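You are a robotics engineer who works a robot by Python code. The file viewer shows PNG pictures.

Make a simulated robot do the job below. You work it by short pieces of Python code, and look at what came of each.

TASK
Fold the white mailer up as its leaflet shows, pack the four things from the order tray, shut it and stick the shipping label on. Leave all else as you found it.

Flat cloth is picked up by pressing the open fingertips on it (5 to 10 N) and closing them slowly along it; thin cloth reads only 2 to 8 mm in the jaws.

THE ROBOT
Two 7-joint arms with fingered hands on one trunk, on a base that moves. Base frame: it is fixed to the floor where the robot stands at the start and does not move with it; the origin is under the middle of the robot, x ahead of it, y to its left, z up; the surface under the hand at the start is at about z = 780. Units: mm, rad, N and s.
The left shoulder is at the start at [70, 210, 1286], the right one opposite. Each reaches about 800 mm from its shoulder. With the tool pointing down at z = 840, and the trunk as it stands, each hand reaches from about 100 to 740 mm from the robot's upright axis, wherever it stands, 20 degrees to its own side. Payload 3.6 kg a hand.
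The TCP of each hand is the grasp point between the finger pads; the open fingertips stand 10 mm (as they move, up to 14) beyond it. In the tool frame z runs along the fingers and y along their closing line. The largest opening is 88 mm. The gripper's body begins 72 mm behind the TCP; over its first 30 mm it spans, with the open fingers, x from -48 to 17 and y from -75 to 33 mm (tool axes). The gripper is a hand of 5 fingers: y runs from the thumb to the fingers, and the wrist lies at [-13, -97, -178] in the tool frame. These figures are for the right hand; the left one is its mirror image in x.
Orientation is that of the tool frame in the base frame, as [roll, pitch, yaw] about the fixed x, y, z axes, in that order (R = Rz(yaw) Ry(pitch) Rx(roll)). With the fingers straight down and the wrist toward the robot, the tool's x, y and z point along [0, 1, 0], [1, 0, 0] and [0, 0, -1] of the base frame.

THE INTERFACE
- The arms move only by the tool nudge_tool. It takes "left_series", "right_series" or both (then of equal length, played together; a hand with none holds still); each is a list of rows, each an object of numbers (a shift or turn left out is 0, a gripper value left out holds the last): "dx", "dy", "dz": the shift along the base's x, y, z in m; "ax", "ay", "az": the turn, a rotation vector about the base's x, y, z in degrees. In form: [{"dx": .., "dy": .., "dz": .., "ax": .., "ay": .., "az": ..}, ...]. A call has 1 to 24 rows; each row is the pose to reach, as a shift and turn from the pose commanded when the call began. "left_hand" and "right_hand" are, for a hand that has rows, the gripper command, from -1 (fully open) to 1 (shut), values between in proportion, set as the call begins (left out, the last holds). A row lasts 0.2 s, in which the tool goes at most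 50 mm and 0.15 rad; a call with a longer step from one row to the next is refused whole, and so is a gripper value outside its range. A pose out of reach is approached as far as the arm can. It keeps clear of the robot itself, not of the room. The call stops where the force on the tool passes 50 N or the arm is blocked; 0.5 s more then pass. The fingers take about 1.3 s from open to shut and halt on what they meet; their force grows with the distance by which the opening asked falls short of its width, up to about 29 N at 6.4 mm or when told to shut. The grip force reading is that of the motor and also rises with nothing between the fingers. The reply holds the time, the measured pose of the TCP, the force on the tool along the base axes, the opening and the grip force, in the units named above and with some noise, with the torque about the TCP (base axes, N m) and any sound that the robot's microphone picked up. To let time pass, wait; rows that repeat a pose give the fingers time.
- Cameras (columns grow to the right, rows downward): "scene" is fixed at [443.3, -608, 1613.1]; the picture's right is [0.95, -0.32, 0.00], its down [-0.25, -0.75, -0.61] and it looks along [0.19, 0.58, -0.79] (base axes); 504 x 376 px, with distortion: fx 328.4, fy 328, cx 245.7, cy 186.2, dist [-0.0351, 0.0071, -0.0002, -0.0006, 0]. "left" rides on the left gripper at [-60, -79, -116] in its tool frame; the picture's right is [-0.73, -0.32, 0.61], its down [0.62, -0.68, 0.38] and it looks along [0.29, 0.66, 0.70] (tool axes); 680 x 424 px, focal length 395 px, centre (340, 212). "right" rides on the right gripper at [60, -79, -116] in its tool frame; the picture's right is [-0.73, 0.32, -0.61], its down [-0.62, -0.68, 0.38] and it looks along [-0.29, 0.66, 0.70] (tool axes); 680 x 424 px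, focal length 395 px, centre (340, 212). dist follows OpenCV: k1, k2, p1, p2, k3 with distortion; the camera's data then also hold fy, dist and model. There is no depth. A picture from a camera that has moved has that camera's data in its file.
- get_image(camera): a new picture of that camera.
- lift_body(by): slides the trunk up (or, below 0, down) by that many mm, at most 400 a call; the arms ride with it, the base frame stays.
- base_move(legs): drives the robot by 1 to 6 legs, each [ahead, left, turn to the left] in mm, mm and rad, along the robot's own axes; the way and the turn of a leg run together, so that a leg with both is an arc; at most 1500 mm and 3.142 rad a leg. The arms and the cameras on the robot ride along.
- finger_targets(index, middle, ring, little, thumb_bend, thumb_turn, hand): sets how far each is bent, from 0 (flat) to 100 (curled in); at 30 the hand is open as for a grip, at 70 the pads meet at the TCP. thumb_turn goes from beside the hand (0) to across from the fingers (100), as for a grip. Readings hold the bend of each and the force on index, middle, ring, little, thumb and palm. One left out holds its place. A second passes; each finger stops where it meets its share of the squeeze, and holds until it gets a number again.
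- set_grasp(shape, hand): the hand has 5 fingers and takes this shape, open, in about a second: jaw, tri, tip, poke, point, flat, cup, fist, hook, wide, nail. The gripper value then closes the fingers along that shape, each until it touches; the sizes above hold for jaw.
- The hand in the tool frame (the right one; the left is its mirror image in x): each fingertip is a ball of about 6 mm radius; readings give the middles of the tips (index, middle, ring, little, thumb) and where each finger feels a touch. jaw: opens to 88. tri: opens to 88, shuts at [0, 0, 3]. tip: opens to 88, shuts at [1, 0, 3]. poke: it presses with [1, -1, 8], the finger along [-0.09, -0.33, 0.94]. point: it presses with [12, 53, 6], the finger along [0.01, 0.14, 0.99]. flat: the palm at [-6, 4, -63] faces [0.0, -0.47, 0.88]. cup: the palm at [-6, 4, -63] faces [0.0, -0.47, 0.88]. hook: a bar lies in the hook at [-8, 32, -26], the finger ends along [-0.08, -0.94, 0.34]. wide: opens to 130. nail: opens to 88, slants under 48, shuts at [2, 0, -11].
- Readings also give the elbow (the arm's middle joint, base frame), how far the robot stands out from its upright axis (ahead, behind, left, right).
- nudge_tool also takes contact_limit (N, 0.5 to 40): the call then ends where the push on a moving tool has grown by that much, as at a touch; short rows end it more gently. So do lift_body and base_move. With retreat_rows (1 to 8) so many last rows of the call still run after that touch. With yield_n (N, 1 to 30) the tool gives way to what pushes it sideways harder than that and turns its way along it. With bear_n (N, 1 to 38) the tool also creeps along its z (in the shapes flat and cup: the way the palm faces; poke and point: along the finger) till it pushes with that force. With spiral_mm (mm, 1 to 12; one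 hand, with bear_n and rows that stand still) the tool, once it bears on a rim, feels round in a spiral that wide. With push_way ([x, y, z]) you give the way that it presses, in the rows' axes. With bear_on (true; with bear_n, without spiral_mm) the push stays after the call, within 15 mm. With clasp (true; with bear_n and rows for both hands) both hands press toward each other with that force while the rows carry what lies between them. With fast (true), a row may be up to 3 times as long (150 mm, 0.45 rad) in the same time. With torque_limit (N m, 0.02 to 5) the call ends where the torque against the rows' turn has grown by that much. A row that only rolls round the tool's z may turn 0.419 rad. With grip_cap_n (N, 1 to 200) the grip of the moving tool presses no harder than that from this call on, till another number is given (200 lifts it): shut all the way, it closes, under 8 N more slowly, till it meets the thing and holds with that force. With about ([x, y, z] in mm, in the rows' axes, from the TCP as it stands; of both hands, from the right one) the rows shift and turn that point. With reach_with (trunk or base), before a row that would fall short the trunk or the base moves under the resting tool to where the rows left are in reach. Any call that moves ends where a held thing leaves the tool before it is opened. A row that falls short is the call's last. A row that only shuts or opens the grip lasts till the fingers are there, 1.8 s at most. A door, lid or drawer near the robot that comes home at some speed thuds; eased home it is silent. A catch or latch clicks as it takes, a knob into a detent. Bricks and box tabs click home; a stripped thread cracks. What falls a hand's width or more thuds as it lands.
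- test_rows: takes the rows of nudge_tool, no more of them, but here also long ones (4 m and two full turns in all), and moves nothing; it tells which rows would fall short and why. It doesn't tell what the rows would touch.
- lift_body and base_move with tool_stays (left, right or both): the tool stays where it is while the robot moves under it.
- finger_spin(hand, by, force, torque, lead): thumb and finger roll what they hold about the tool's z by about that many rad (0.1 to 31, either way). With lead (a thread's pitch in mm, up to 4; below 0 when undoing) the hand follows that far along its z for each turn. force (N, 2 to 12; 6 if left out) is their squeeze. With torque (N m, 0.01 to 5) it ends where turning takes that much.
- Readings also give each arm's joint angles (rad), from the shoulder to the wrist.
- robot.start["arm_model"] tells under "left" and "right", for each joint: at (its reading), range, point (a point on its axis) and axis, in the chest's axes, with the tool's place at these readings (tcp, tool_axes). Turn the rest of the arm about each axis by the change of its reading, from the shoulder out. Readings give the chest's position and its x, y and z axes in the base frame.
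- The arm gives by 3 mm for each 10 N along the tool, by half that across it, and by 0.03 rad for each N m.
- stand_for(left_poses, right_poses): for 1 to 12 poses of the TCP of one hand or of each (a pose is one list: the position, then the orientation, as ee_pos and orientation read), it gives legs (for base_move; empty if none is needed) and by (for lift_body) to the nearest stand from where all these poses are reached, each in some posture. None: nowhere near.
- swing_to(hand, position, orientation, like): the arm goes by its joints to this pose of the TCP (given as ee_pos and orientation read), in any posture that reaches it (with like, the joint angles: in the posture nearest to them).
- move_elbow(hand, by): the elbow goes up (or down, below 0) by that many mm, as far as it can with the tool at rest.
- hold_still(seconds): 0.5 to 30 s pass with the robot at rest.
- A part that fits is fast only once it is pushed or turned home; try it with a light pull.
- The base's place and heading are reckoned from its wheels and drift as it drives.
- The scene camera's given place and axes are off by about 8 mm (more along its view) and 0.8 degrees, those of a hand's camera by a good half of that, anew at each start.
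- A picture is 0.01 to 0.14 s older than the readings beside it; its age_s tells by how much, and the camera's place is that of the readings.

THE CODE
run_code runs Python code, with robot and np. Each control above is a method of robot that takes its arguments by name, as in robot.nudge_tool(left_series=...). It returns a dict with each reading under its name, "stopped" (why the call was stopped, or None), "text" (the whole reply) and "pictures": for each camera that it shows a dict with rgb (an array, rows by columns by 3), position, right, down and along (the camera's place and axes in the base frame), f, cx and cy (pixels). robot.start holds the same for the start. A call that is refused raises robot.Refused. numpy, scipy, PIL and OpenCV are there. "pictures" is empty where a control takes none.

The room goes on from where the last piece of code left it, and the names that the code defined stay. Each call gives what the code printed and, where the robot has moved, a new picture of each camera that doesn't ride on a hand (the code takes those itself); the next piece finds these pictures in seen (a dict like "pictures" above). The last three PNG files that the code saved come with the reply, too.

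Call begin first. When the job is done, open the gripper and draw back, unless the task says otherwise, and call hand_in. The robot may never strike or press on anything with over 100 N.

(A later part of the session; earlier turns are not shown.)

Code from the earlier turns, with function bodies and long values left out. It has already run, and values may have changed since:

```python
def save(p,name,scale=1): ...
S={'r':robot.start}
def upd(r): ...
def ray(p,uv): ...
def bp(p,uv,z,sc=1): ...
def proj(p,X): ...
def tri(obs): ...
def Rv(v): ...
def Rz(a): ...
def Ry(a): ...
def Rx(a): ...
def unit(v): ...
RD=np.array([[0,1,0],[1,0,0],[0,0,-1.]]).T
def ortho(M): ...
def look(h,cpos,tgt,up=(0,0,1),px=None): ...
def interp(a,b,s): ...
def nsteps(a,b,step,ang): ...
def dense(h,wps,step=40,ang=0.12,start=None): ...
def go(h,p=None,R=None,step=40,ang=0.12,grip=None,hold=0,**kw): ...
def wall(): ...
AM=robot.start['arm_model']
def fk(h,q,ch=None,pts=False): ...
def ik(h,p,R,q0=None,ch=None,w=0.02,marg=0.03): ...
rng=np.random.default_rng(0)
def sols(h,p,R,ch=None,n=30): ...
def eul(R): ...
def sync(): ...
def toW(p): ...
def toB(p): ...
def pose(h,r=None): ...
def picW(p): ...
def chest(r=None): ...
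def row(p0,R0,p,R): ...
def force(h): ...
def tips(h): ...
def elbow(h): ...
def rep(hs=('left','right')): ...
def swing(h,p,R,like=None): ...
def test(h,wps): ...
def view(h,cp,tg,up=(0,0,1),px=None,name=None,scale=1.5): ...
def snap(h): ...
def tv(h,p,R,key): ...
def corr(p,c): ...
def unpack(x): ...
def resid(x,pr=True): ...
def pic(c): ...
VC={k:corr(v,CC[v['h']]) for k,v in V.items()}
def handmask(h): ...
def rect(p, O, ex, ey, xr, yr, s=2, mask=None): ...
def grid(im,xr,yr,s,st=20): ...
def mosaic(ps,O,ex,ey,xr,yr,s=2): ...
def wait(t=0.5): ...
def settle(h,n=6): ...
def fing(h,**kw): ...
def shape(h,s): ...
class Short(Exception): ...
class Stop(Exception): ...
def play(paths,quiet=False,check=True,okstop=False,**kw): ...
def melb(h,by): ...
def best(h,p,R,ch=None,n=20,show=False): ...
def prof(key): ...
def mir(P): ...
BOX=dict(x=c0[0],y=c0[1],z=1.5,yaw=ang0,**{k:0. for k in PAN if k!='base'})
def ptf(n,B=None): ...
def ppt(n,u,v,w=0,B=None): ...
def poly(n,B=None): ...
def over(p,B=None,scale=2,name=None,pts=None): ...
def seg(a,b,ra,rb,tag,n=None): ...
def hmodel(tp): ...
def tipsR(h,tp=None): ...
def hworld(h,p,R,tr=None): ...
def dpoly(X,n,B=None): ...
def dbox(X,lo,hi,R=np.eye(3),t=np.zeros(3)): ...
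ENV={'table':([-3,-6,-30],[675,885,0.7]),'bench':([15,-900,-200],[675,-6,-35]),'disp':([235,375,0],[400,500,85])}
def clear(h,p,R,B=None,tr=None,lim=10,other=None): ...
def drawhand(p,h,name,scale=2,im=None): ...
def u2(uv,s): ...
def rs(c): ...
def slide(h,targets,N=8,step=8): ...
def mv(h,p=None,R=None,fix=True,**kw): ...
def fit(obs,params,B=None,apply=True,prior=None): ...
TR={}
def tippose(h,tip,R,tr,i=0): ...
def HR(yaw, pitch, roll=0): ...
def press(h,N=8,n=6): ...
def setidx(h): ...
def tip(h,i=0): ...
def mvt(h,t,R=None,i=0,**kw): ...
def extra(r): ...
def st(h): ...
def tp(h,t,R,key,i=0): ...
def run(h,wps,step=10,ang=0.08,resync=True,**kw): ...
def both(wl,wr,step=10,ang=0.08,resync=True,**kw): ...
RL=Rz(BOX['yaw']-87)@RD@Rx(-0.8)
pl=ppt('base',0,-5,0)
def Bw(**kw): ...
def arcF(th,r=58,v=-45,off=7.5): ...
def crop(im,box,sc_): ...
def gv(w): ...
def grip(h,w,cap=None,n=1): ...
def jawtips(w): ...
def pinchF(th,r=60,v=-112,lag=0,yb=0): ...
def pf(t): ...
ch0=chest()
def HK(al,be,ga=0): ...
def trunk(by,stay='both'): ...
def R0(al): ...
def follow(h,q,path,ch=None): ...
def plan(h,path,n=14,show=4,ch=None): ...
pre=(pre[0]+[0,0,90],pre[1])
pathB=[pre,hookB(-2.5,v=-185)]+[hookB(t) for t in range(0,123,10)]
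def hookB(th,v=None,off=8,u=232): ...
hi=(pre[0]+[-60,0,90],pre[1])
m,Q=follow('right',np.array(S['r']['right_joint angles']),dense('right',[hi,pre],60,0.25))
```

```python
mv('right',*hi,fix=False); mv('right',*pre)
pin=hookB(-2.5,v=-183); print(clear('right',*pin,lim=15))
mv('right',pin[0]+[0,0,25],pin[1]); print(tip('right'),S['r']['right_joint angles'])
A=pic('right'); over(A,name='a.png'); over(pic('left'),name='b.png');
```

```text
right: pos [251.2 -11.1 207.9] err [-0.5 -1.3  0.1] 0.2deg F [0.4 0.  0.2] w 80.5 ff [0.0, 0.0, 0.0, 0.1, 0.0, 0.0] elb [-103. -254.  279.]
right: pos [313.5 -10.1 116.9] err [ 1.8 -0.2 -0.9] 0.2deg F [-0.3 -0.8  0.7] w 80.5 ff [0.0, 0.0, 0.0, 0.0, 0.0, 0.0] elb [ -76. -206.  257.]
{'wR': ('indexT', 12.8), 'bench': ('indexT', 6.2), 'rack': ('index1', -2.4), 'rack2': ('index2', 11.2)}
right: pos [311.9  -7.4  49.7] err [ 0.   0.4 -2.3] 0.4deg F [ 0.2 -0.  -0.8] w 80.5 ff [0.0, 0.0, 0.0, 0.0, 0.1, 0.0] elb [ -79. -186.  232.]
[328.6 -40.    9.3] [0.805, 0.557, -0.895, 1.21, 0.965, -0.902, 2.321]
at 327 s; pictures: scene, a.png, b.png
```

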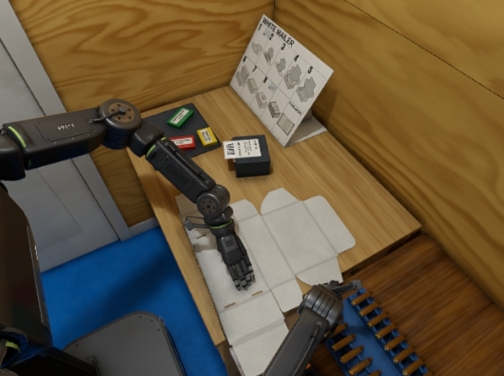

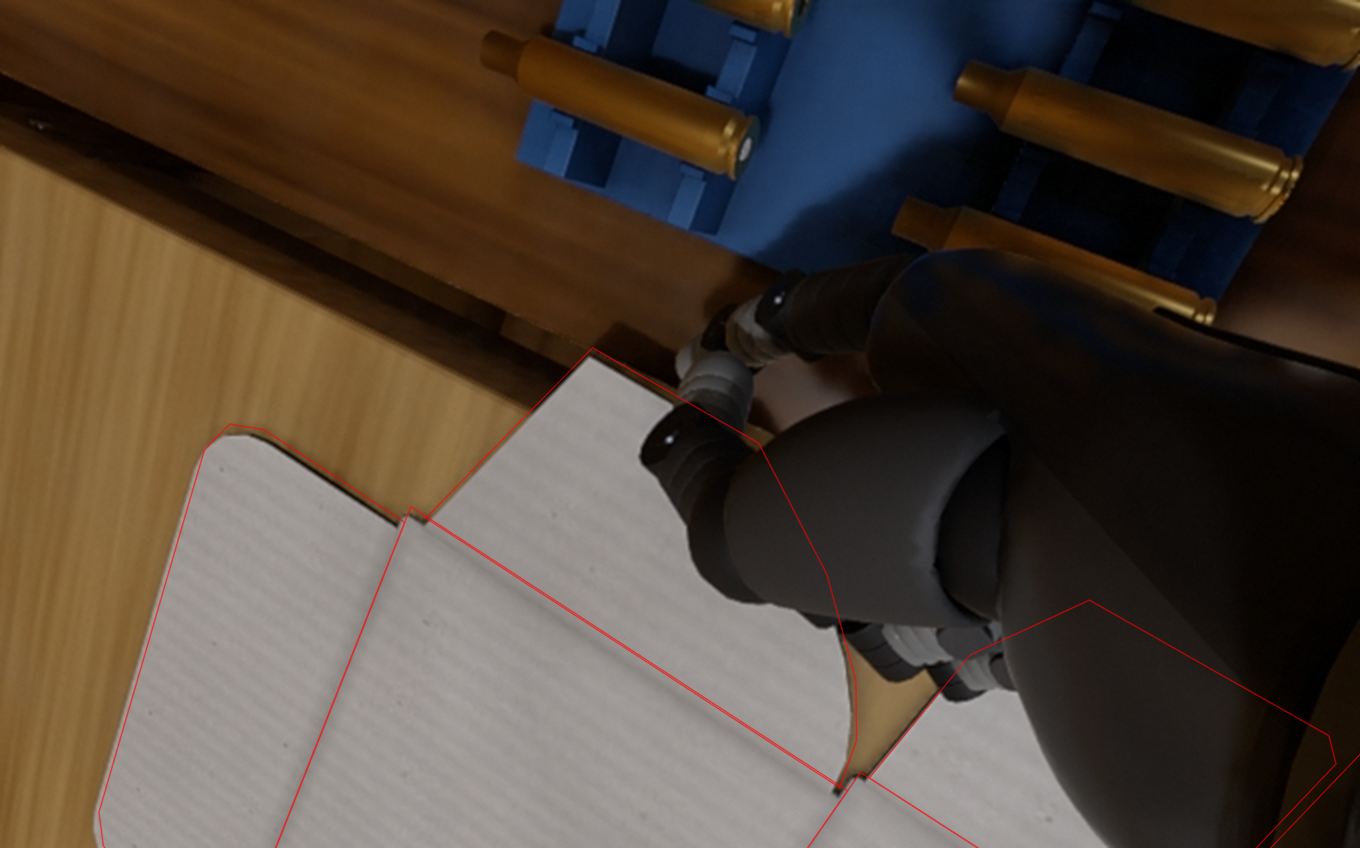

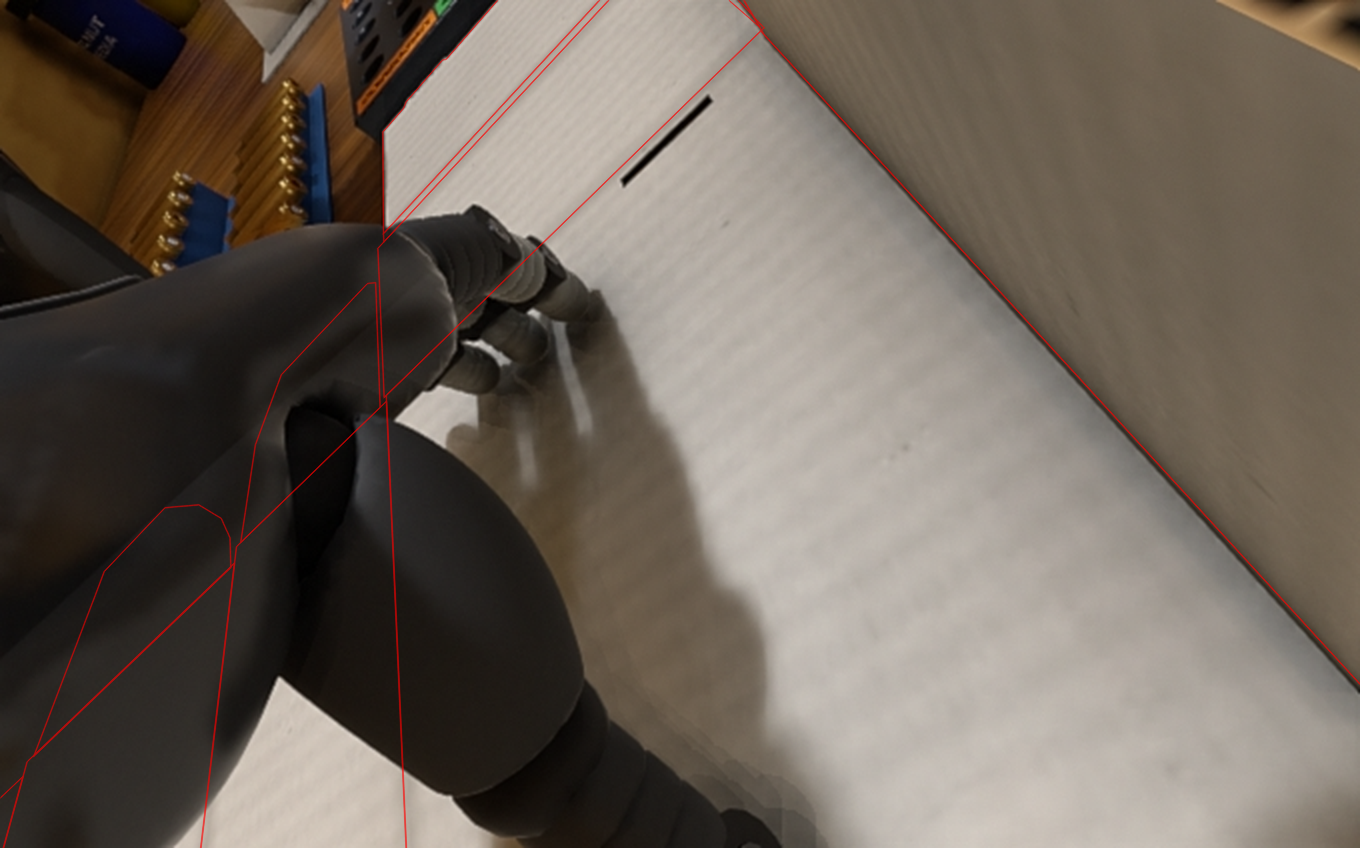

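```python
ct,e=tri([(A,u2((900,220),2)),(VC['r1'],u2((1039,214),2))]); print(ct,e)
ENV['rack']=([255,-400,-26],[410,-79,18])
R=pin[1]
way=[tp('right',t,R,'point') for t in ([329,-37,-2],[330,-26,-8],[330,-17,-11])]
for w in way: print(clear('right',*w,lim=12))
run('right',way,step=4,contact_limit=3); st('right')
run('right',[hookB(t) for t in (0,3,6,10,15,20,25,30)],step=8,resync=False); wait(); st('right'); rep(['left'])
over(pic('scene'),Bw(B=30),name='a.png',scale=3); over(pic('right'),Bw(B=30),name='b.png');
```

```text
[301.3 -85.9  -4.8] [0.7, 0.7]
{'wR': ('indexT', 3.2), 'rack': ('index1', 11.4)}
{'wR': ('index2', -0.3), 'bench': ('indexT', 11.2)}
{'wR': ('index2', -3.8), 'table': ('indexT', 5.9), 'bench': ('indexT', 8.4)}
right: pos [313.7  11.   26.4] err [ 1.3 -4.2 -2.6] 0.2deg F [0.4 0.7 0.6] w 80.5 ff [0.0, 0.0, 0.0, 0.0, 0.1, 0.0] elb [ -78. -170.  220.]
   tips [330.6 -21.2 -14.2] ff [0.0, 0.0, 0.0, 0.0, 0.1, 0.0] touch None mean 
right: pos [272.9   6.1 103.4] err [ 0.2 -2.5 -2.7] 0.5deg F [ 0.3 -1.3 -0.5] w 0.2 ff [2.4, 0.0, 0.0, 0.0, 0.0, 0.1] elb [-138. -219.  205.]
   tips [314.4  -6.   72.6] ff [2.2, 0.0, 0.0, 0.1, 0.1, 0.0] touch [[11.8, 48.0, 1.7], None, None, None, None] mean [ 0.8 -1.8 -1.7]
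left: pos [117.  156.1  -4.1] err [-0.1 -2.5  1.8] 0.2deg F [ 0.  -0.4 13.9] w 130.1 ff [0.0, 7.9, 0.0, 0.0, 6.1, 0.0] elb [ -8. 476. 309.]
at 333 s; pictures: scene, a.png, b.png
```

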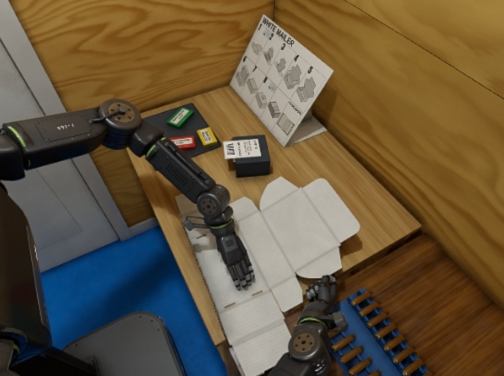

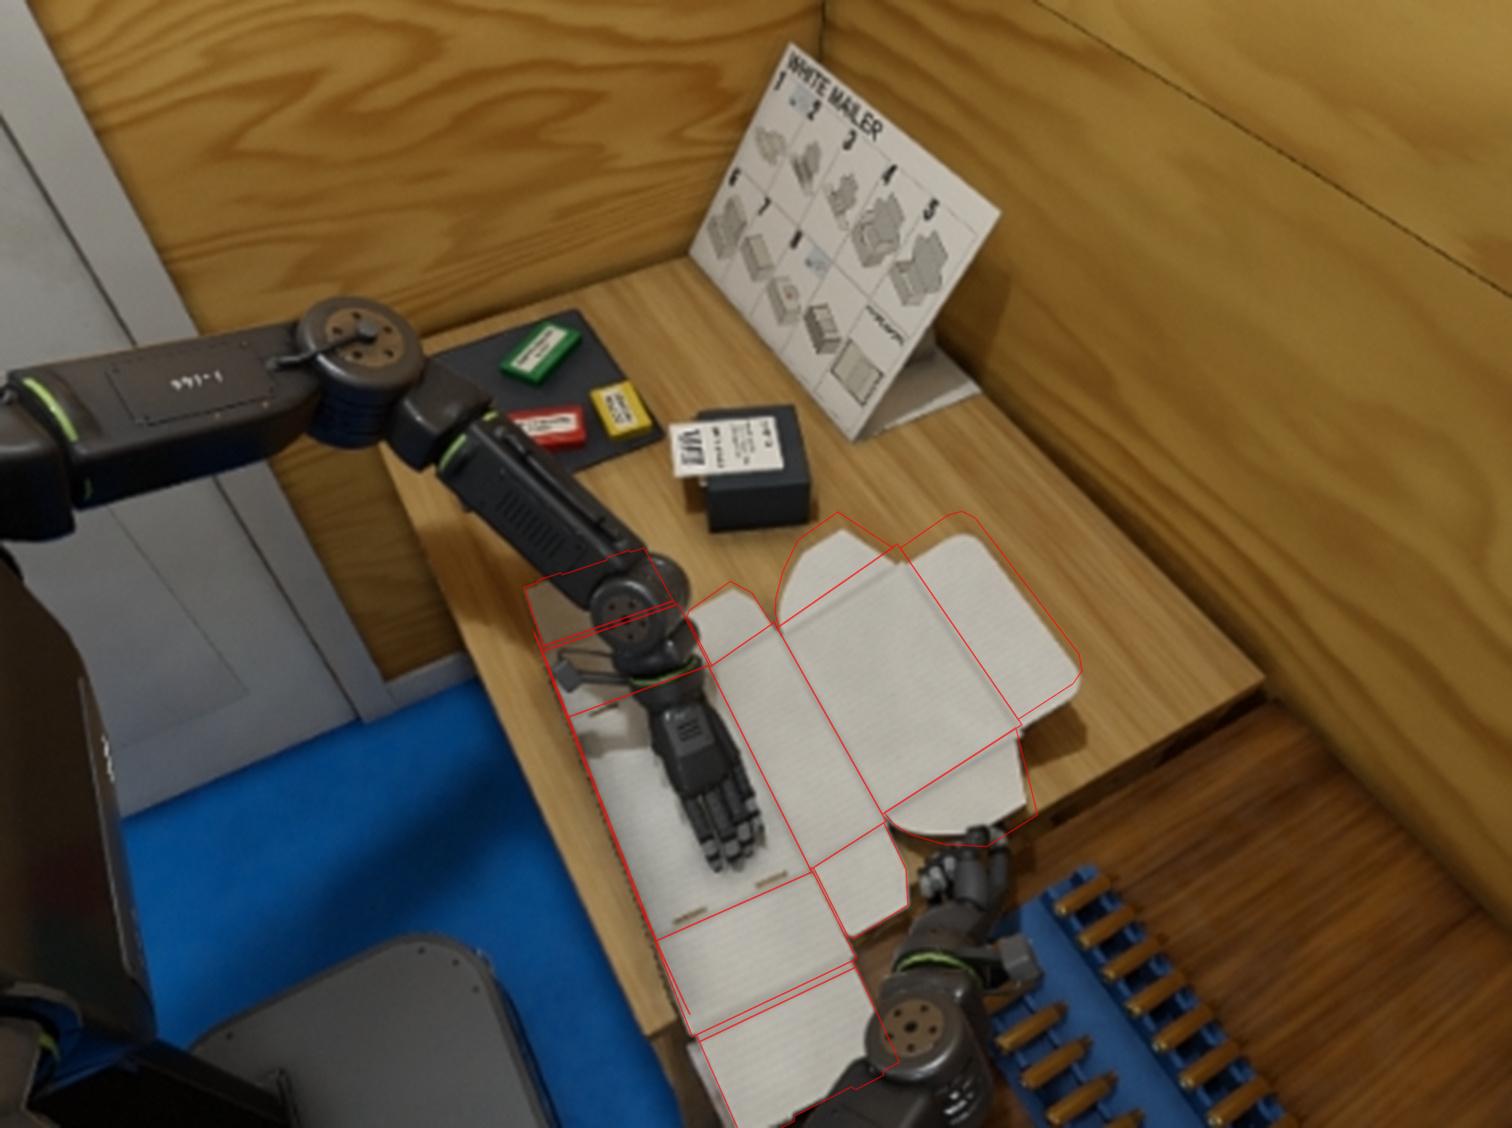

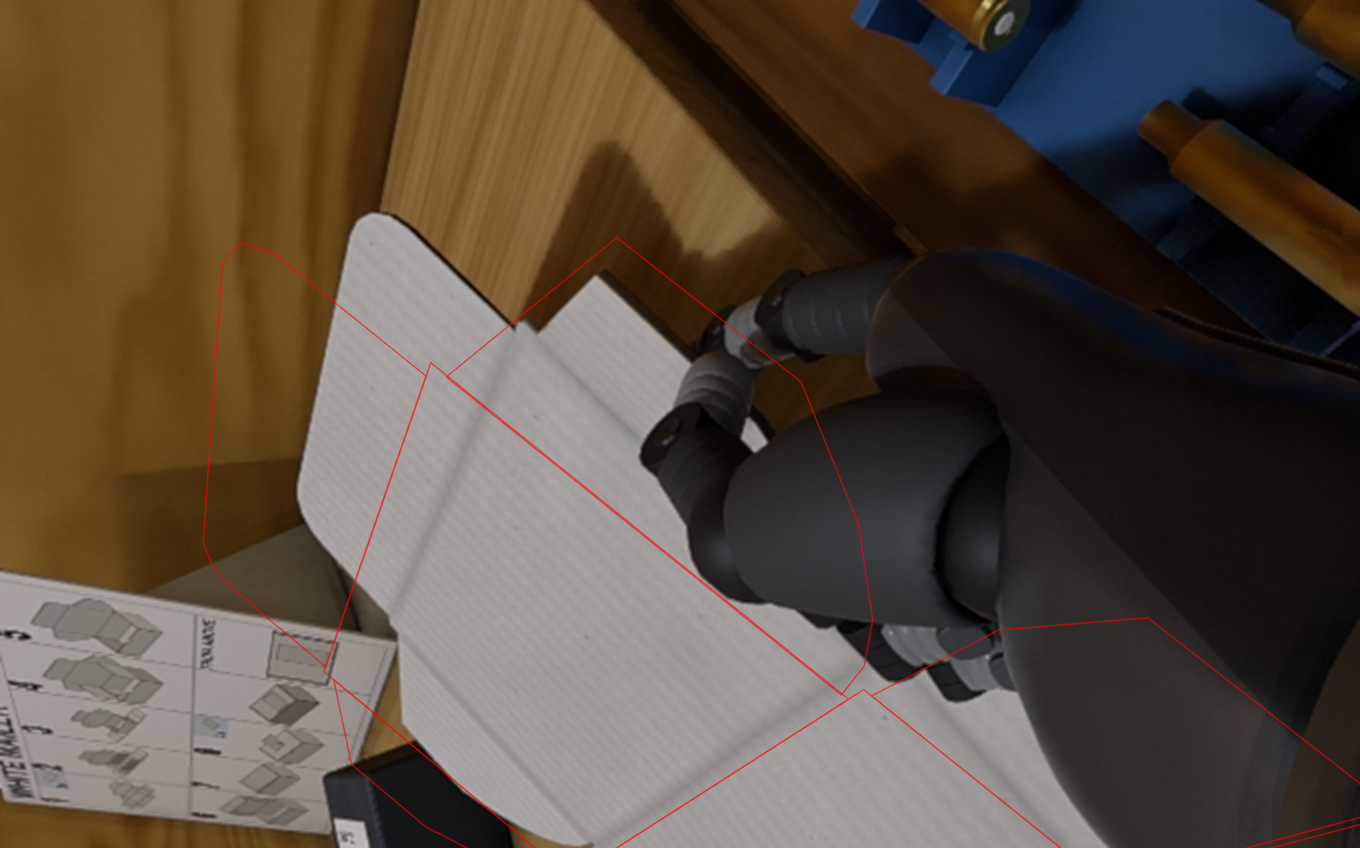

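```python
A=pic('right'); Sc=pic('scene')
fit([(A,2,[('wR',259.5,-171,(601,272)),('lid',289.5,-103.5,(521,321)),('lid',289.5,103.5,(390,617)),('wL',259.5,171,(404,722))]),(Sc,3,[('wL',259.5,171,(842,530)),('wR',259.5,-171,(1025,803)),('lid',289.5,-103.5,(1021,732)),('eBR',131.5,-177.5,(907,907)),('eBL',131.5,177.5,(735,590))])],['B','lid','wR'])
print(clear('right',*pose('right'),lim=15))
R_,t_=ptf('wR'); print('tip in wing frame',R_.T@(tip('right')-t_))
```

```text
{'B': 13.0, 'lid': 11.8, 'wR': 29.7} res [0.5 1.6 2.4 2.4 1.5 1.7 2.1 1.4 0.5]
{'wR': ('indexT', -1.3)}
tip in wing frame [ 231.6 -154.2   -5.7]
at 333 s; pictures: none, as the robot has not moved
```

```python
def hookB2(th,lid,w,v=-150,u=232,off=6.5):
    t=th+lid
    be=np.interp(t,[0,40,130],[25,10,-25]); ga=np.interp(t,[0,60],[-20,-10]); al=np.interp(t,[25,50],[3,-5])
    R=Rz(BOX['yaw'])@Ry(-t)@Rz(ga)@Ry(-be)@R0(al)
    return tp('right',ppt('wR',u,v,-off,Bw(B=th,lid=lid,wR=w)),R,'point')
print(hookB2(13,11.8,29.7,v=-154)[0],pose('right')[0])
run('right',[hookB2(t,13,32) for t in (17,22,27,32)],step=6); wait(); st('right')
A=pic('right'); Sc=pic('scene'); b=Bw(B=32,lid=13,wR=32)
over(Sc,b,name='a.png',scale=3); over(A,b,name='b.png');
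```

```text
[274.2   6.7 105.1] [273.    6.2 103.5]
right: pos [235.7   5.2 139.4] err [ 1.3 -0.6  2. ] 0.6deg F [ 1.1 -1.4 -1.6] w 81.0 ff [1.9, 0.0, 0.0, 0.1, 0.0, 0.0] elb [-170. -218.  183.]
   tips [284.9   0.6 117.8] ff [1.7, 0.0, 0.0, 0.1, 0.0, 0.0] touch [[12.1, 50.3, 3.5], None, None, None, None] mean [ 0.9 -0.6 -1.8]
at 337 s; pictures: scene, a.png, b.png
```

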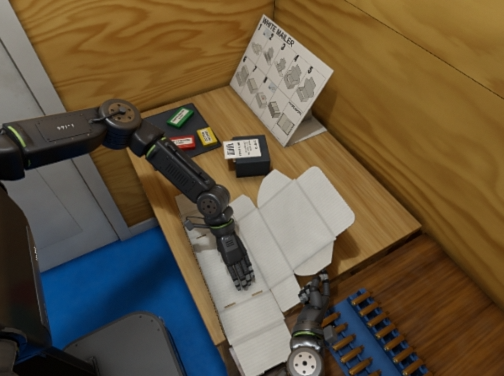

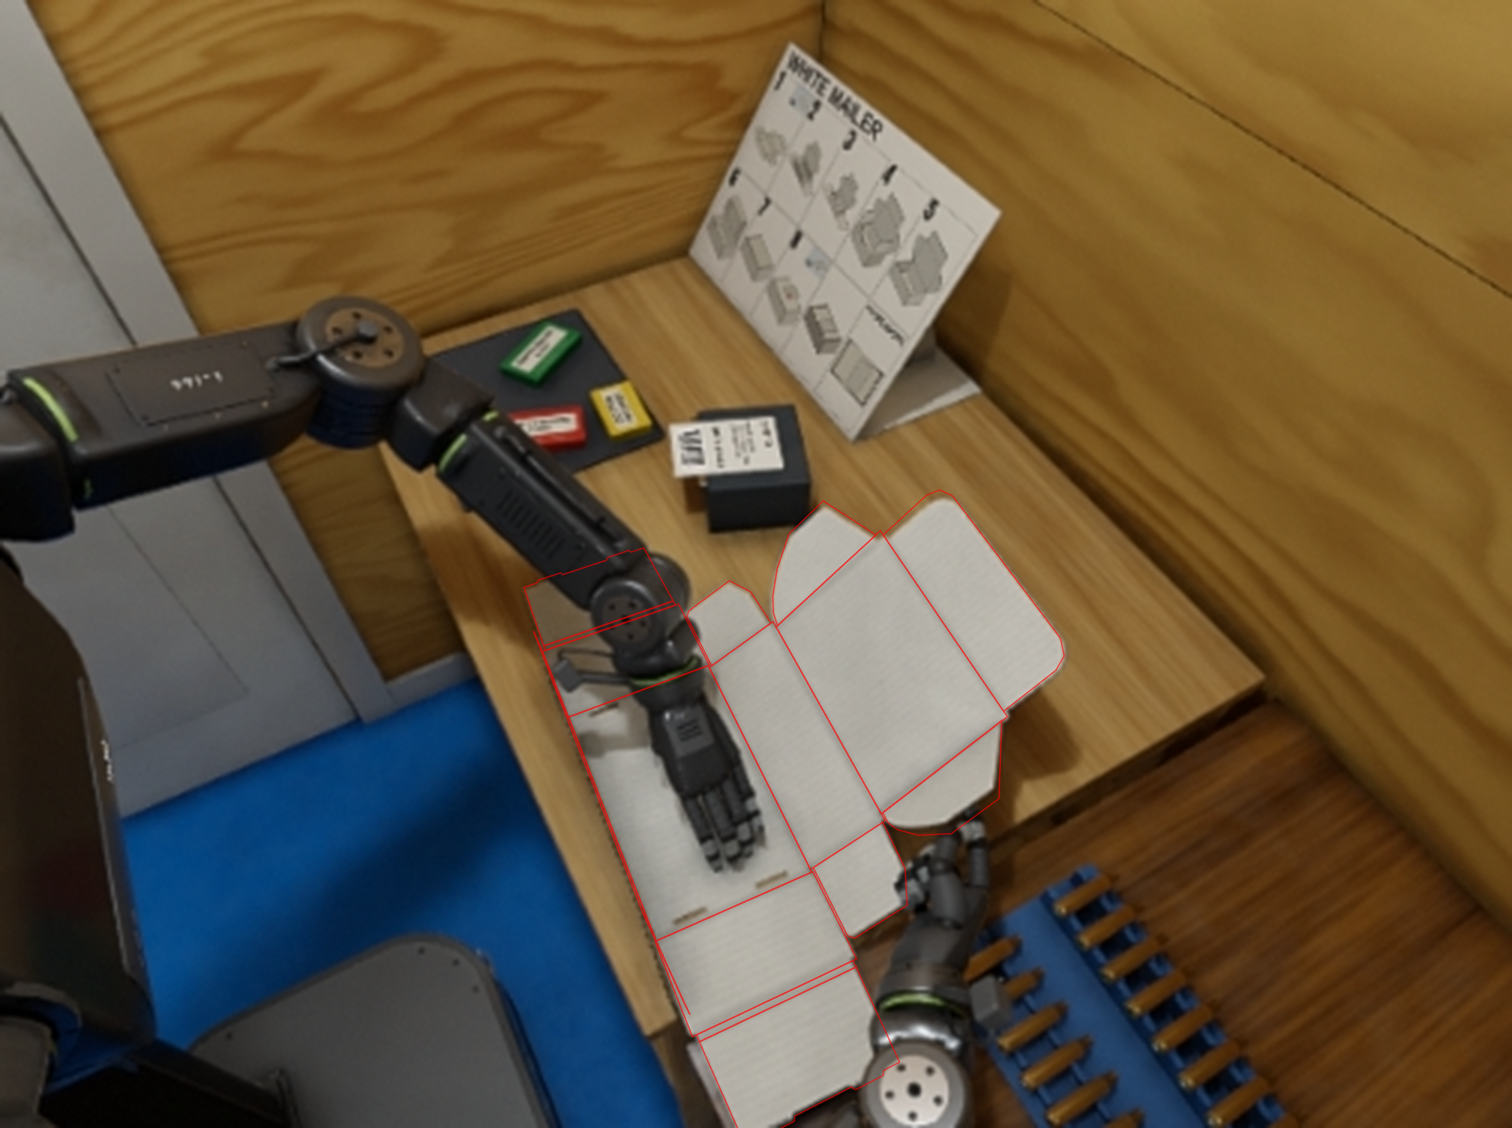

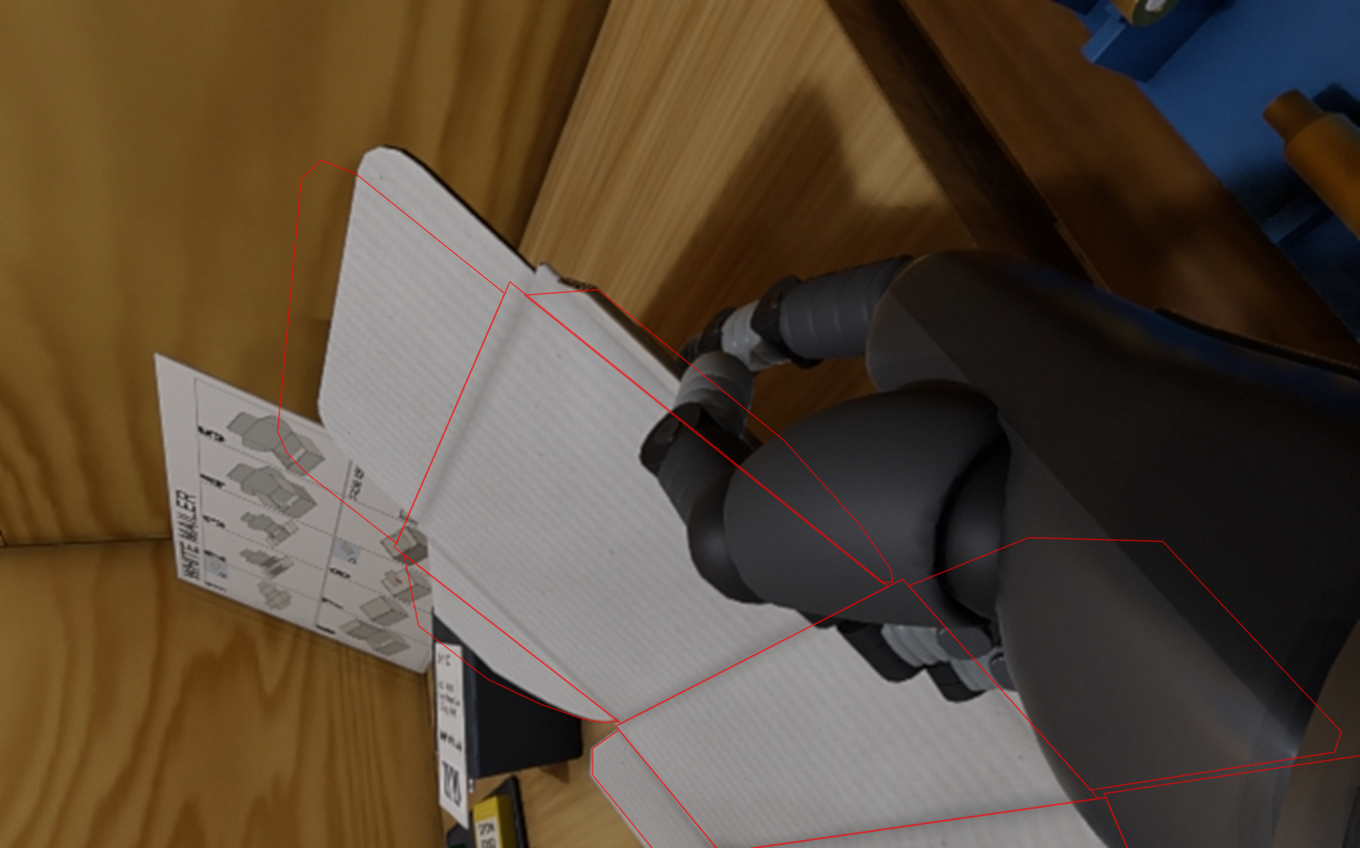

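```python
fit([(A,2,[('wR',259.5,-171,(594,288)),('lid',289.5,-103.5,(542,264)),('lid',289.5,103.5,(419,516)),('eBL',131.5,177.5,(593,776))]),(Sc,3,[('wL',259.5,171,(825,506)),('wR',259.5,-171,(994,783)),('lid',289.5,-103.5,(1008,716)),('eBR',131.5,-177.5,(906,903))])],['B','lid','wR'])
R_,t_=ptf('wR'); tw=R_.T@(tip('right')-t_); print(tw)
L0,W0=BOX['lid'],BOX['wR']
def hk(th,lid=None,w=None): return hookB2(th,L0 if lid is None else lid,W0 if w is None else w,v=tw[1],u=tw[0],off=-tw[2])
print(hk(BOX['B'])[0],pose('right')[0])
run('right',[hk(t,w=W0-(t-32)*0.08) for t in (38,44,50,56,62)],step=8); wait(); st('right')
A=pic('right'); b=Bw(B=62); over(A,b,name='b.png'); over(pic('scene'),b,name='a.png',scale=3);
```

```text
{'B': 29.1, 'lid': 11.5, 'wR': 39.9} res [0.8 2.2 6.  3.1 1.4 3.  1.9 0.9]
[ 233.5 -156.    -4.2]
[237.    7.5 142.6] [235.6   5.2 139.4]
right: pos [152.3   8.2 164.3] err [ 0.3  0.4 -1.1] 0.3deg F [-0.2  0.1  0.3] w 80.8 ff [0.0, 0.0, 0.1, 0.0, 0.0, 0.0] elb [-242. -215.  158.]
   tips [205.4   7.  159.9] ff [0.0, 0.0, 0.0, 0.0, 0.0, 0.0] touch None mean [ 0.2  0.1 -0.3]
at 341 s; pictures: scene, b.png, a.png
```

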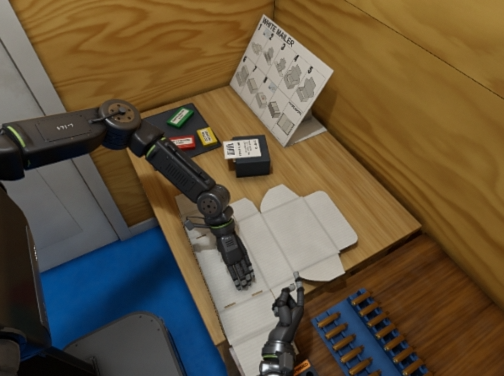

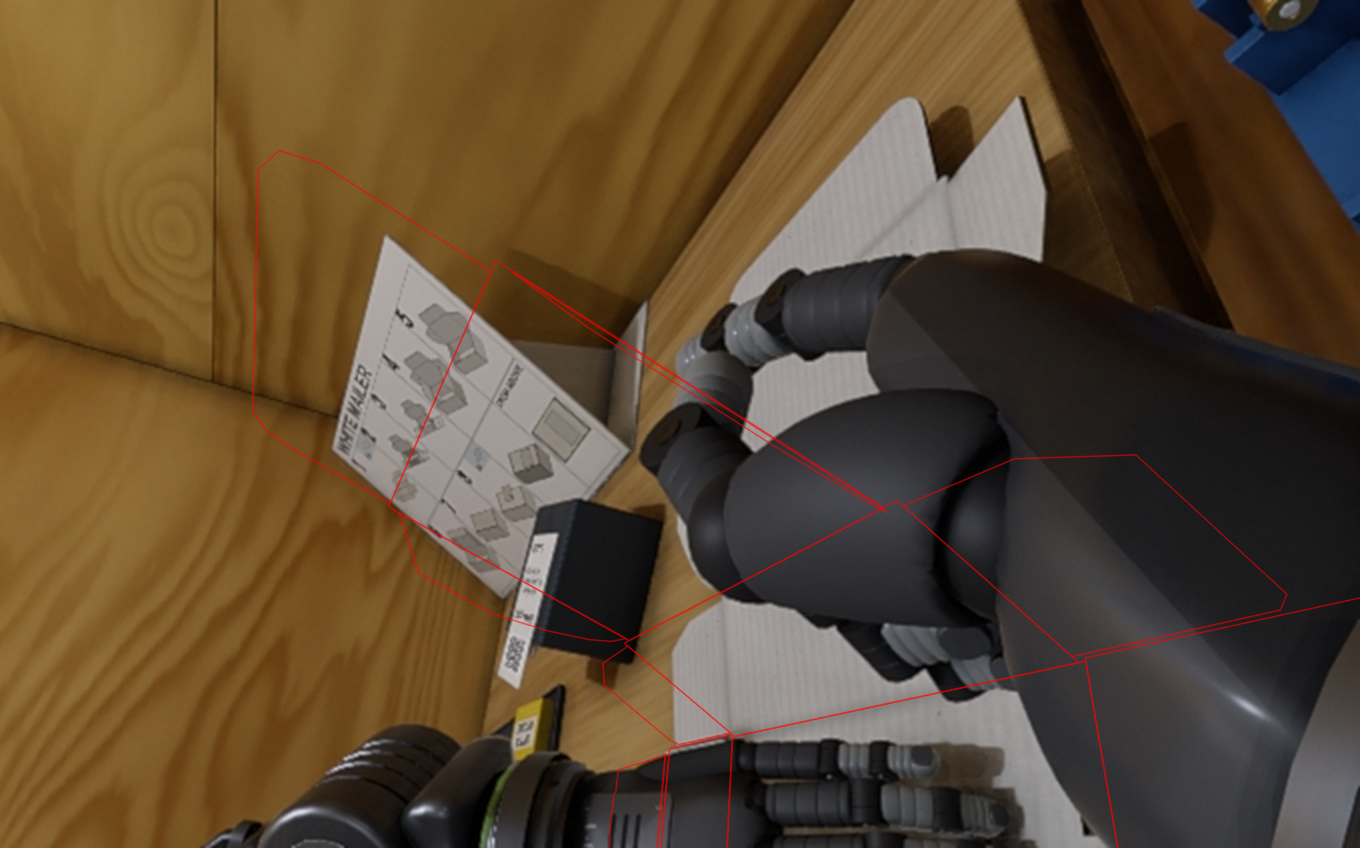

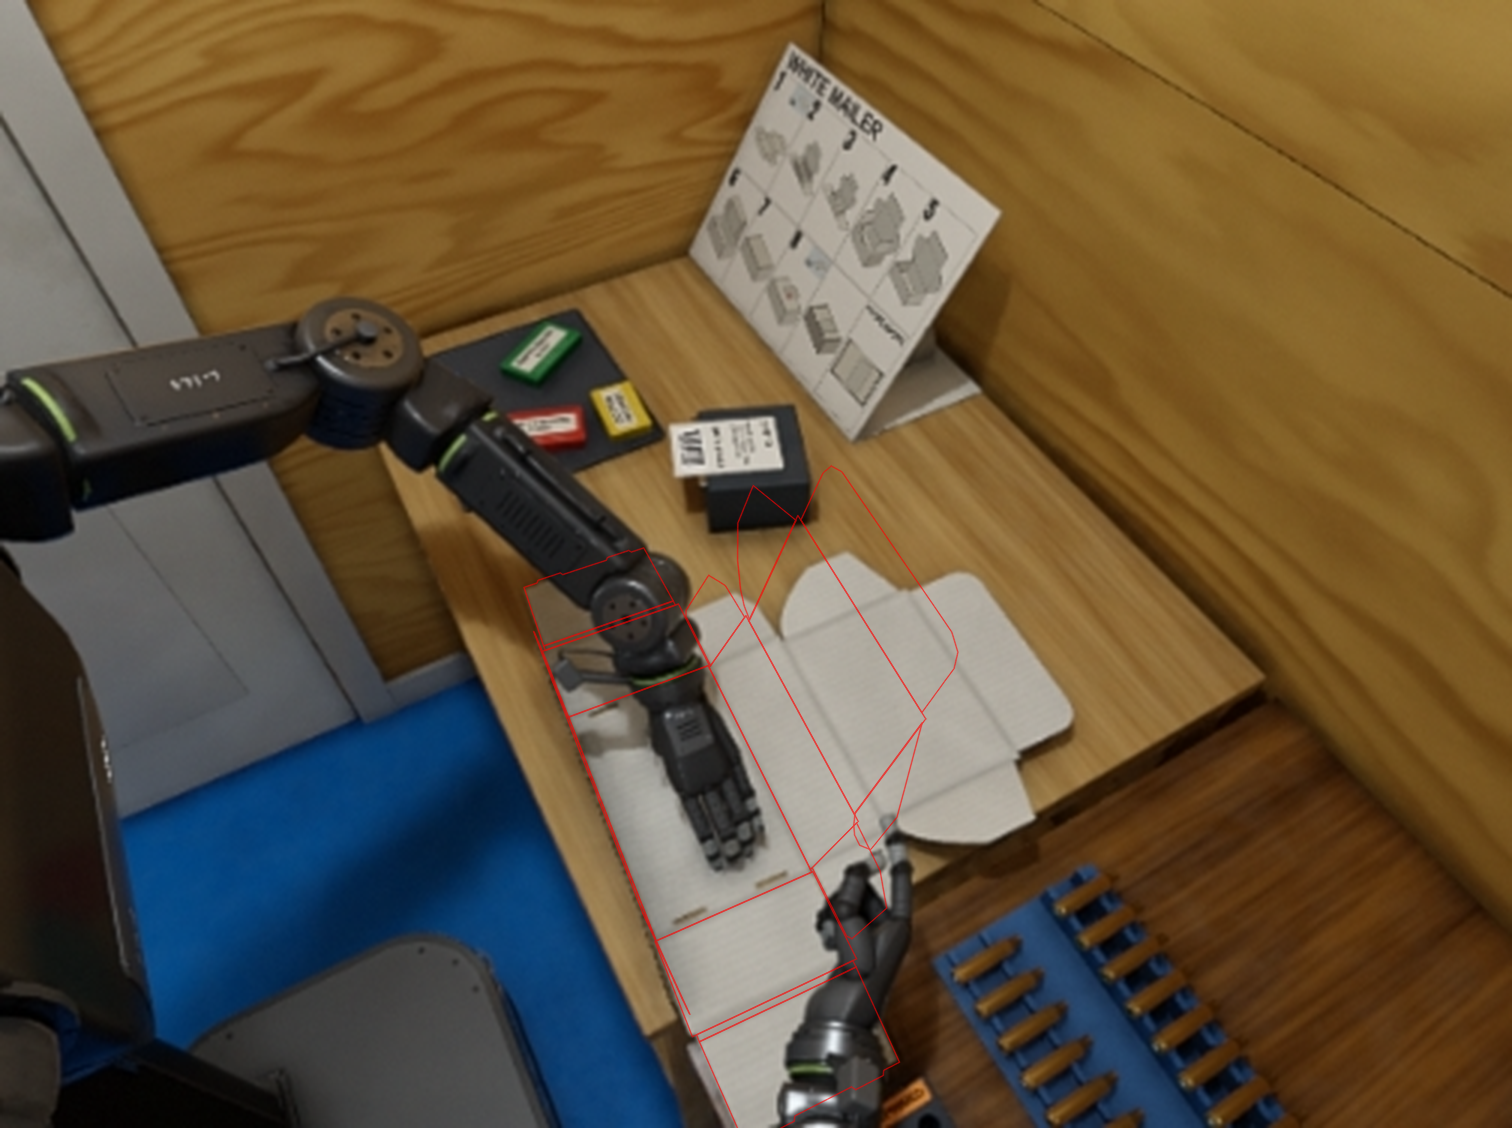

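```python
Sc=pic('scene'); BOX.update(B=6,lid=0,wR=15)
fit([(A,2,[('wR',259.5,-171,(1020,97)),('wR',211.5,-171,(1046,192)),('lid',289.5,-103.5,(946,175)),('eBL',131.5,177.5,(673,647))]),(Sc,3,[('wL',259.5,171,(847,552)),('wR',259.5,-171,(1034,818)),('wR',211.5,-171,(988,843)),('lid',289.5,-103.5,(1017,760))])],['B','lid','wR'])
print(ppt('wR',211.5,-171),ppt('wR',259.5,-171),ppt('lid',200,-103),ppt('lid',280,-103),ppt('B',150,-110))
def flatB(th,u=245,v=-85,yaw=68,pit=13,roll=0,off=7.5,lid=0):
    R=Rz(BOX['yaw'])@Ry(-th)@HR(yaw,pit,roll)
    return tp('right',ppt('lid',u,v,-off,Bw(B=th,lid=lid)),R,'flat',1)
ch=chest()
for yaw,pit in [(60,12),(70,12),(80,12),(70,18)]:
    p,R=flatB(7,yaw=yaw,pit=pit,roll=0)
    print(yaw,pit,clear('right',p,R,tr=TR['flat'],lim=12,B=Bw(B=7)),(TR['flat']@R.T+p)[:,2].round(),(p+R@[-13,-97,-178]).round())
```

```text
{'B': 4.2, 'lid': 1.9, 'wR': 28.0} res [3.7 1.2 4.3 4.  1.  1.3 0.3 1.7]
[307.3 -18.1  46. ] [354.9 -22.4  51.1] [304.7  42.4  13. ] [383.9  35.3  21.5] [254.5  39.8   7.7]
60 12 {'lid': ('middle2', -7.4), 'wR': ('middle1', -7.9), 'PR': ('cam', 8.6), 'IR': ('cam', -5.1), 'table': ('thumb1', 2.8), 'rack': ('flange', -10.2)} [16. 16. 21. 23. 13.] [ 211. -139.   68.]
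70 12 {'lid': ('middle2', -7.4), 'wR': ('middle2', -7.5), 'table': ('thumb2', 4.8), 'rack': ('flange', -7.5)} [16. 16. 22. 24. 13.] [ 247. -159.   72.]
80 12 {'lid': ('middle2', -6.9), 'wR': ('middle1', -7.4), 'table': ('thumb2', 5.9), 'rack': ('flange', -3.9)} [16. 16. 22. 25. 14.] [ 285. -173.   77.]
70 18 {'lid': ('index2', -6.6), 'wR': ('middle1', -8.0), 'table': ('middleT', 8.3), 'rack': ('flange', 10.8)} [17. 16. 23. 27. 18.] [ 247. -151.   97.]
at 341 s; pictures: none, as the robot has not moved
```

```python
for yaw,pit in [(60,22),(70,20),(70,26),(80,22),(90,22)]:
    p,R=flatB(5,yaw=yaw,pit=pit,roll=180,u=255,lid=2)
    print(yaw,pit,clear('right',p,R,tr=TR['flat'],lim=12,B=Bw(B=5)),(TR['flat']@R.T+p)[:,2].round(),(p+R@[-13,-97,-178]).round())
def fB(th):
    return flatB(th,u=np.interp(th,[20,70],[255,185]),v=-80,yaw=np.interp(th,[20,90],[72,100]),pit=np.interp(th,[5,30,90],[24,15,18]),roll=180,lid=np.interp(th,[5,15,70],[2,10,5]),off=8)
for th in (5,15,30,50,70,90,122): print(th,clear('right',*fB(th),tr=TR['flat'],lim=8,B=Bw(B=th,lid=np.interp(th,[5,15,70],[2,10,5]))))
pathB=[fB(t) for t in range(5,126,10)]
for dz in (0,-80):
    print(dz); o=plan('right',pathB,ch=(ch[0]+[0,0,dz],ch[1]),n=8)
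```

```text
60 22 {'lid': ('ring2', -4.2), 'wR': ('palm', -10.8), 'table': ('ringT', 5.6)} [17. 14. 13. 21. 38.] [ 218. -133.   81.]
70 20 {'lid': ('littleT', -2.5), 'wR': ('palm', -9.1), 'table': ('ringT', 5.3), 'rack': ('wrist', 5.7)} [17. 14. 13. 21. 37.] [ 252. -156.   76.]
70 26 {'lid': ('ring2', -5.0), 'wR': ('palm', -11.4), 'table': ('ringT', 6.2)} [18. 14. 14. 23. 41.] [ 254. -148.  100.]
80 22 {'lid': ('ring2', -2.5), 'tuck': ('indexT', 11.4), 'wR': ('palm', -8.0), 'table': ('ringT', 5.6)} [18. 14. 13. 22. 39.] [ 290. -168.   87.]
90 22 {'lid': ('index2', -3.1), 'tuck': ('indexT', 9.8), 'wR': ('little2', -6.1), 'table': ('ringT', 5.8)} [18. 14. 13. 22. 40.] [ 330. -176.   91.]
5 {'lid': ('ring2', -4.5), 'wR': ('palm', -10.8), 'table': ('ringT', 5.4)}
15 {'lid': ('ring2', -6.2), 'wR': ('palm', -11.2)}
30 {'lid': ('ring2', -2.4), 'wR': ('little2', -7.3)}
50 {'lid': ('littleT', -1.8), 'wR': ('little2', -7.3)}
70 {'B': ('littleT', -2.9), 'lid': ('littleT', -1.0), 'eBR': ('littleT', -2.1), 'wR': ('thumb1', -7.5)}
90 {'B': ('littleT', -0.9), 'lid': ('ring2', -1.0), 'eBR': ('littleT', 0.5), 'wR': ('thumb1', -9.8)}
122 {'B': ('littleT', -0.9), 'lid': ('ring2', -1.0), 'eBR': ('littleT', 0.5), 'wR': ('thumb1', -9.8)}
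0
-80
at 341 s; pictures: none, as the robot has not moved
```

```python
print(np.linalg.norm(np.array(AM['right']['point'][3])-AM['right']['point'][1]),np.linalg.norm(np.array(AM['right']['point'][5])-AM['right']['point'][3]))
def fB(th):
    return flatB(th,u=np.interp(th,[20,70],[255,195]),v=-80,yaw=np.interp(th,[20,90],[70,90]),pit=np.interp(th,[5,30,90],[23,14,12]),roll=180,lid=np.interp(th,[5,15,70],[2,10,5]),off=8)
pathB=[fB(t) for t in range(5,126,10)]
for d in ([40,0,-60],[40,0,-130],[40,-80,-100]):
    c=(ch[0]+d,ch[1]); print(d); o=plan('right',pathB,ch=c,n=12); best('left',pl,RL,ch=c,n=6,show=2)
```

```text
308.132714913558 292.6491756352647
[40, 0, -60]
0.1 [1.4, 0.4, -2.5, 0.8, -2.0, -1.1, 0.7] [1.4, 1.0, -2.3, 1.8, -2.7, -1.0, -1.7] [  32. -152.  278.]
0.1 [1.4, 0.4, -2.5, 0.8, -2.0, -1.1, 0.7] [1.4, 1.0, -2.3, 1.8, -2.7, -1.0, -1.7] [  32. -152.  278.]
0.09 [0.9, 0.5, -1.0, 0.8, 2.7, -0.9, 1.2] [0.1, 0.9, -0.5, 1.8, 2.4, -1.1, -0.7] [ -21. -173.  186.]
0.03 [0.9, 0.5, -1.1, 0.8, 2.8, -0.9, 1.2] [0.1, 0.9, -0.5, 1.8, 2.5, -1.0, -0.8] [ -19. -175.  190.]
[1.12, 0.57, -1.53, 1.75, 1.48, -0.85, -0.54] [  4. 517. 229.] 0.56
[1.01, 0.56, -1.39, 1.75, 1.41, -0.95, -0.55] [ -7. 515. 206.] 0.47
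[40, 0, -130]
0.26 [0.9, 0.6, -0.9, 1.1, 2.5, -0.8, 1.5] [0.0, 0.8, -0.2, 1.9, 2.3, -1.1, -0.4] [ -31. -202.  129.]
0.08 [0.8, 0.5, -0.6, 1.1, 2.2, -1.0, 1.6] [0.0, 0.5, -0.0, 1.9, 2.0, -1.3, -0.3] [ -37. -179.  100.]
0.03 [0.7, 0.3, -0.1, 1.1, 1.7, -1.2, 1.7] [0.0, 0.5, 0.0, 1.9, 2.0, -1.4, -0.3] [ -37. -122.   68.]
0.03 [0.7, 0.4, -0.3, 1.1, 1.8, -1.1, 1.7] [0.0, 0.5, 0.0, 1.9, 2.0, -1.4, -0.3] [ -39. -143.   76.]
[1.37, 0.6, -1.64, 1.85, 1.63, -0.83, -0.44] [ 21. 526. 223.] 0.58
[1.29, 0.6, -1.54, 1.86, -1.56, 0.9, 2.7] [ 16. 526. 205.] 0.3
[40, -80, -100]
0.35 [0.8, 0.4, -0.8, 1.0, 2.3, -0.8, 1.5] [0.1, 0.6, -0.4, 1.9, 2.0, -1.1, -0.4] [ -25. -229.  124.]
0.28 [0.8, 0.4, -0.7, 1.0, 2.1, -0.8, 1.6] [0.0, 0.5, -0.3, 1.9, 1.9, -1.1, -0.3] [ -29. -219.  114.]
0.23 [0.7, 0.3, -0.6, 1.0, 2.0, -0.9, 1.6] [0.0, 0.4, -0.2, 1.9, 1.9, -1.2, -0.3] [ -31. -211.  108.]
0.21 [0.9, 0.5, -1.1, 1.0, 2.6, -0.7, 1.4] [0.2, 0.7, -0.6, 1.9, 2.2, -0.9, -0.5] [ -15. -247.  150.]
[1.3, 0.82, -1.65, 1.89, -1.42, 0.82, 2.45] [-20. 500. 245.] 0.55
[1.64, 0.75, -2.08, 1.89, -1.16, 0.57, 2.34] [  1. 486. 311.] 0.49
at 341 s; pictures: none, as the robot has not moved
```

```python
mv('left',pose('left')[0]+[0,0,30],fix=False)
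mv('right',pose('right')[0]+[0,-50,20],fix=False)
trunk(-115)
r=upd(robot.base_move(legs=[[40,-45,0]],tool_stays='both')); print(extra(r),r['stopped'],chest()[0]); sync(); rep()
ch=chest()
o=plan('right',pathB,n=14)
A=pic('right'); Lp=pic('left'); over(A,name='a.png'); over(Lp,name='b.png');
```

```text
left: pos [114.2 160.5  20.9] err [-3.   2.9 -4.9] 0.5deg F [-0.1 -0.6 -0.8] w 128.5 ff [0.0, 0.1, 0.0, 0.0, 0.0, 0.1] elb [ -7. 484. 324.]
right: pos [153.1 -42.8 185.4] err [ 0.9 -1.1  0.7] 0.1deg F [0.1 0.1 0.2] w 80.8 ff [0.1, 0.0, 0.0, 0.0, 0.0, 0.1] elb [-246. -241.  176.]
 None [-351.9  167.2  292.3]
left: pos [114.  159.6  20. ] err [0. 0. 0.] 0.0deg F [ 0.  -0.9 -0.5] w 129.5 ff [0.1, 0.1, 0.0, 0.1, 0.0, 0.0] elb [ -8. 505. 278.]
right: pos [152.1 -41.9 187.2] err [0. 0. 0.] 0.0deg F [-0.5  0.2 -0.6] w 80.8 ff [0.0, 0.1, 0.1, 0.0, 0.1, 0.0] elb [-231. -287.  120.]
 None [-311.9  123.6  293.1]
left: pos [115.4 160.   20.2] err [0. 0. 0.] 0.0deg F [ 0.4 -0.6  0.3] w 129.5 ff [0.0, 0.0, 0.0, 0.1, 0.0, 0.1] elb [  6. 512. 284.]
right: pos [152.7 -41.1 185.4] err [0. 0. 0.] 0.0deg F [-0.2 -0.3  0.6] w 80.8 ff [0.0, 0.1, 0.0, 0.1, 0.0, 0.1] elb [-215. -346.  132.]
0.3 [0.8, 0.5, -0.8, 1.1, 2.3, -0.8, 1.5] [0.1, 0.6, -0.3, 2.0, 2.1, -1.1, -0.3] [ -29. -216.  118.]
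0.07 [1.5, 0.5, -2.4, 1.1, -2.2, -0.9, 0.6] [1.4, 1.1, -2.1, 2.0, -2.8, -0.7, -1.5] [  31. -217.  264.]
0.03 [0.7, 0.2, -0.2, 1.1, 1.7, -1.1, 1.7] [0.0, 0.4, -0.0, 2.0, 1.8, -1.4, -0.2] [ -39. -156.   77.]
0.03 [1.3, 0.6, -1.9, 1.1, -2.7, -0.7, 0.9] [1.3, 1.1, -2.0, 2.0, -2.8, -0.7, -1.5] [  10. -240.  220.]
at 348 s; pictures: scene, a.png, b.png
```

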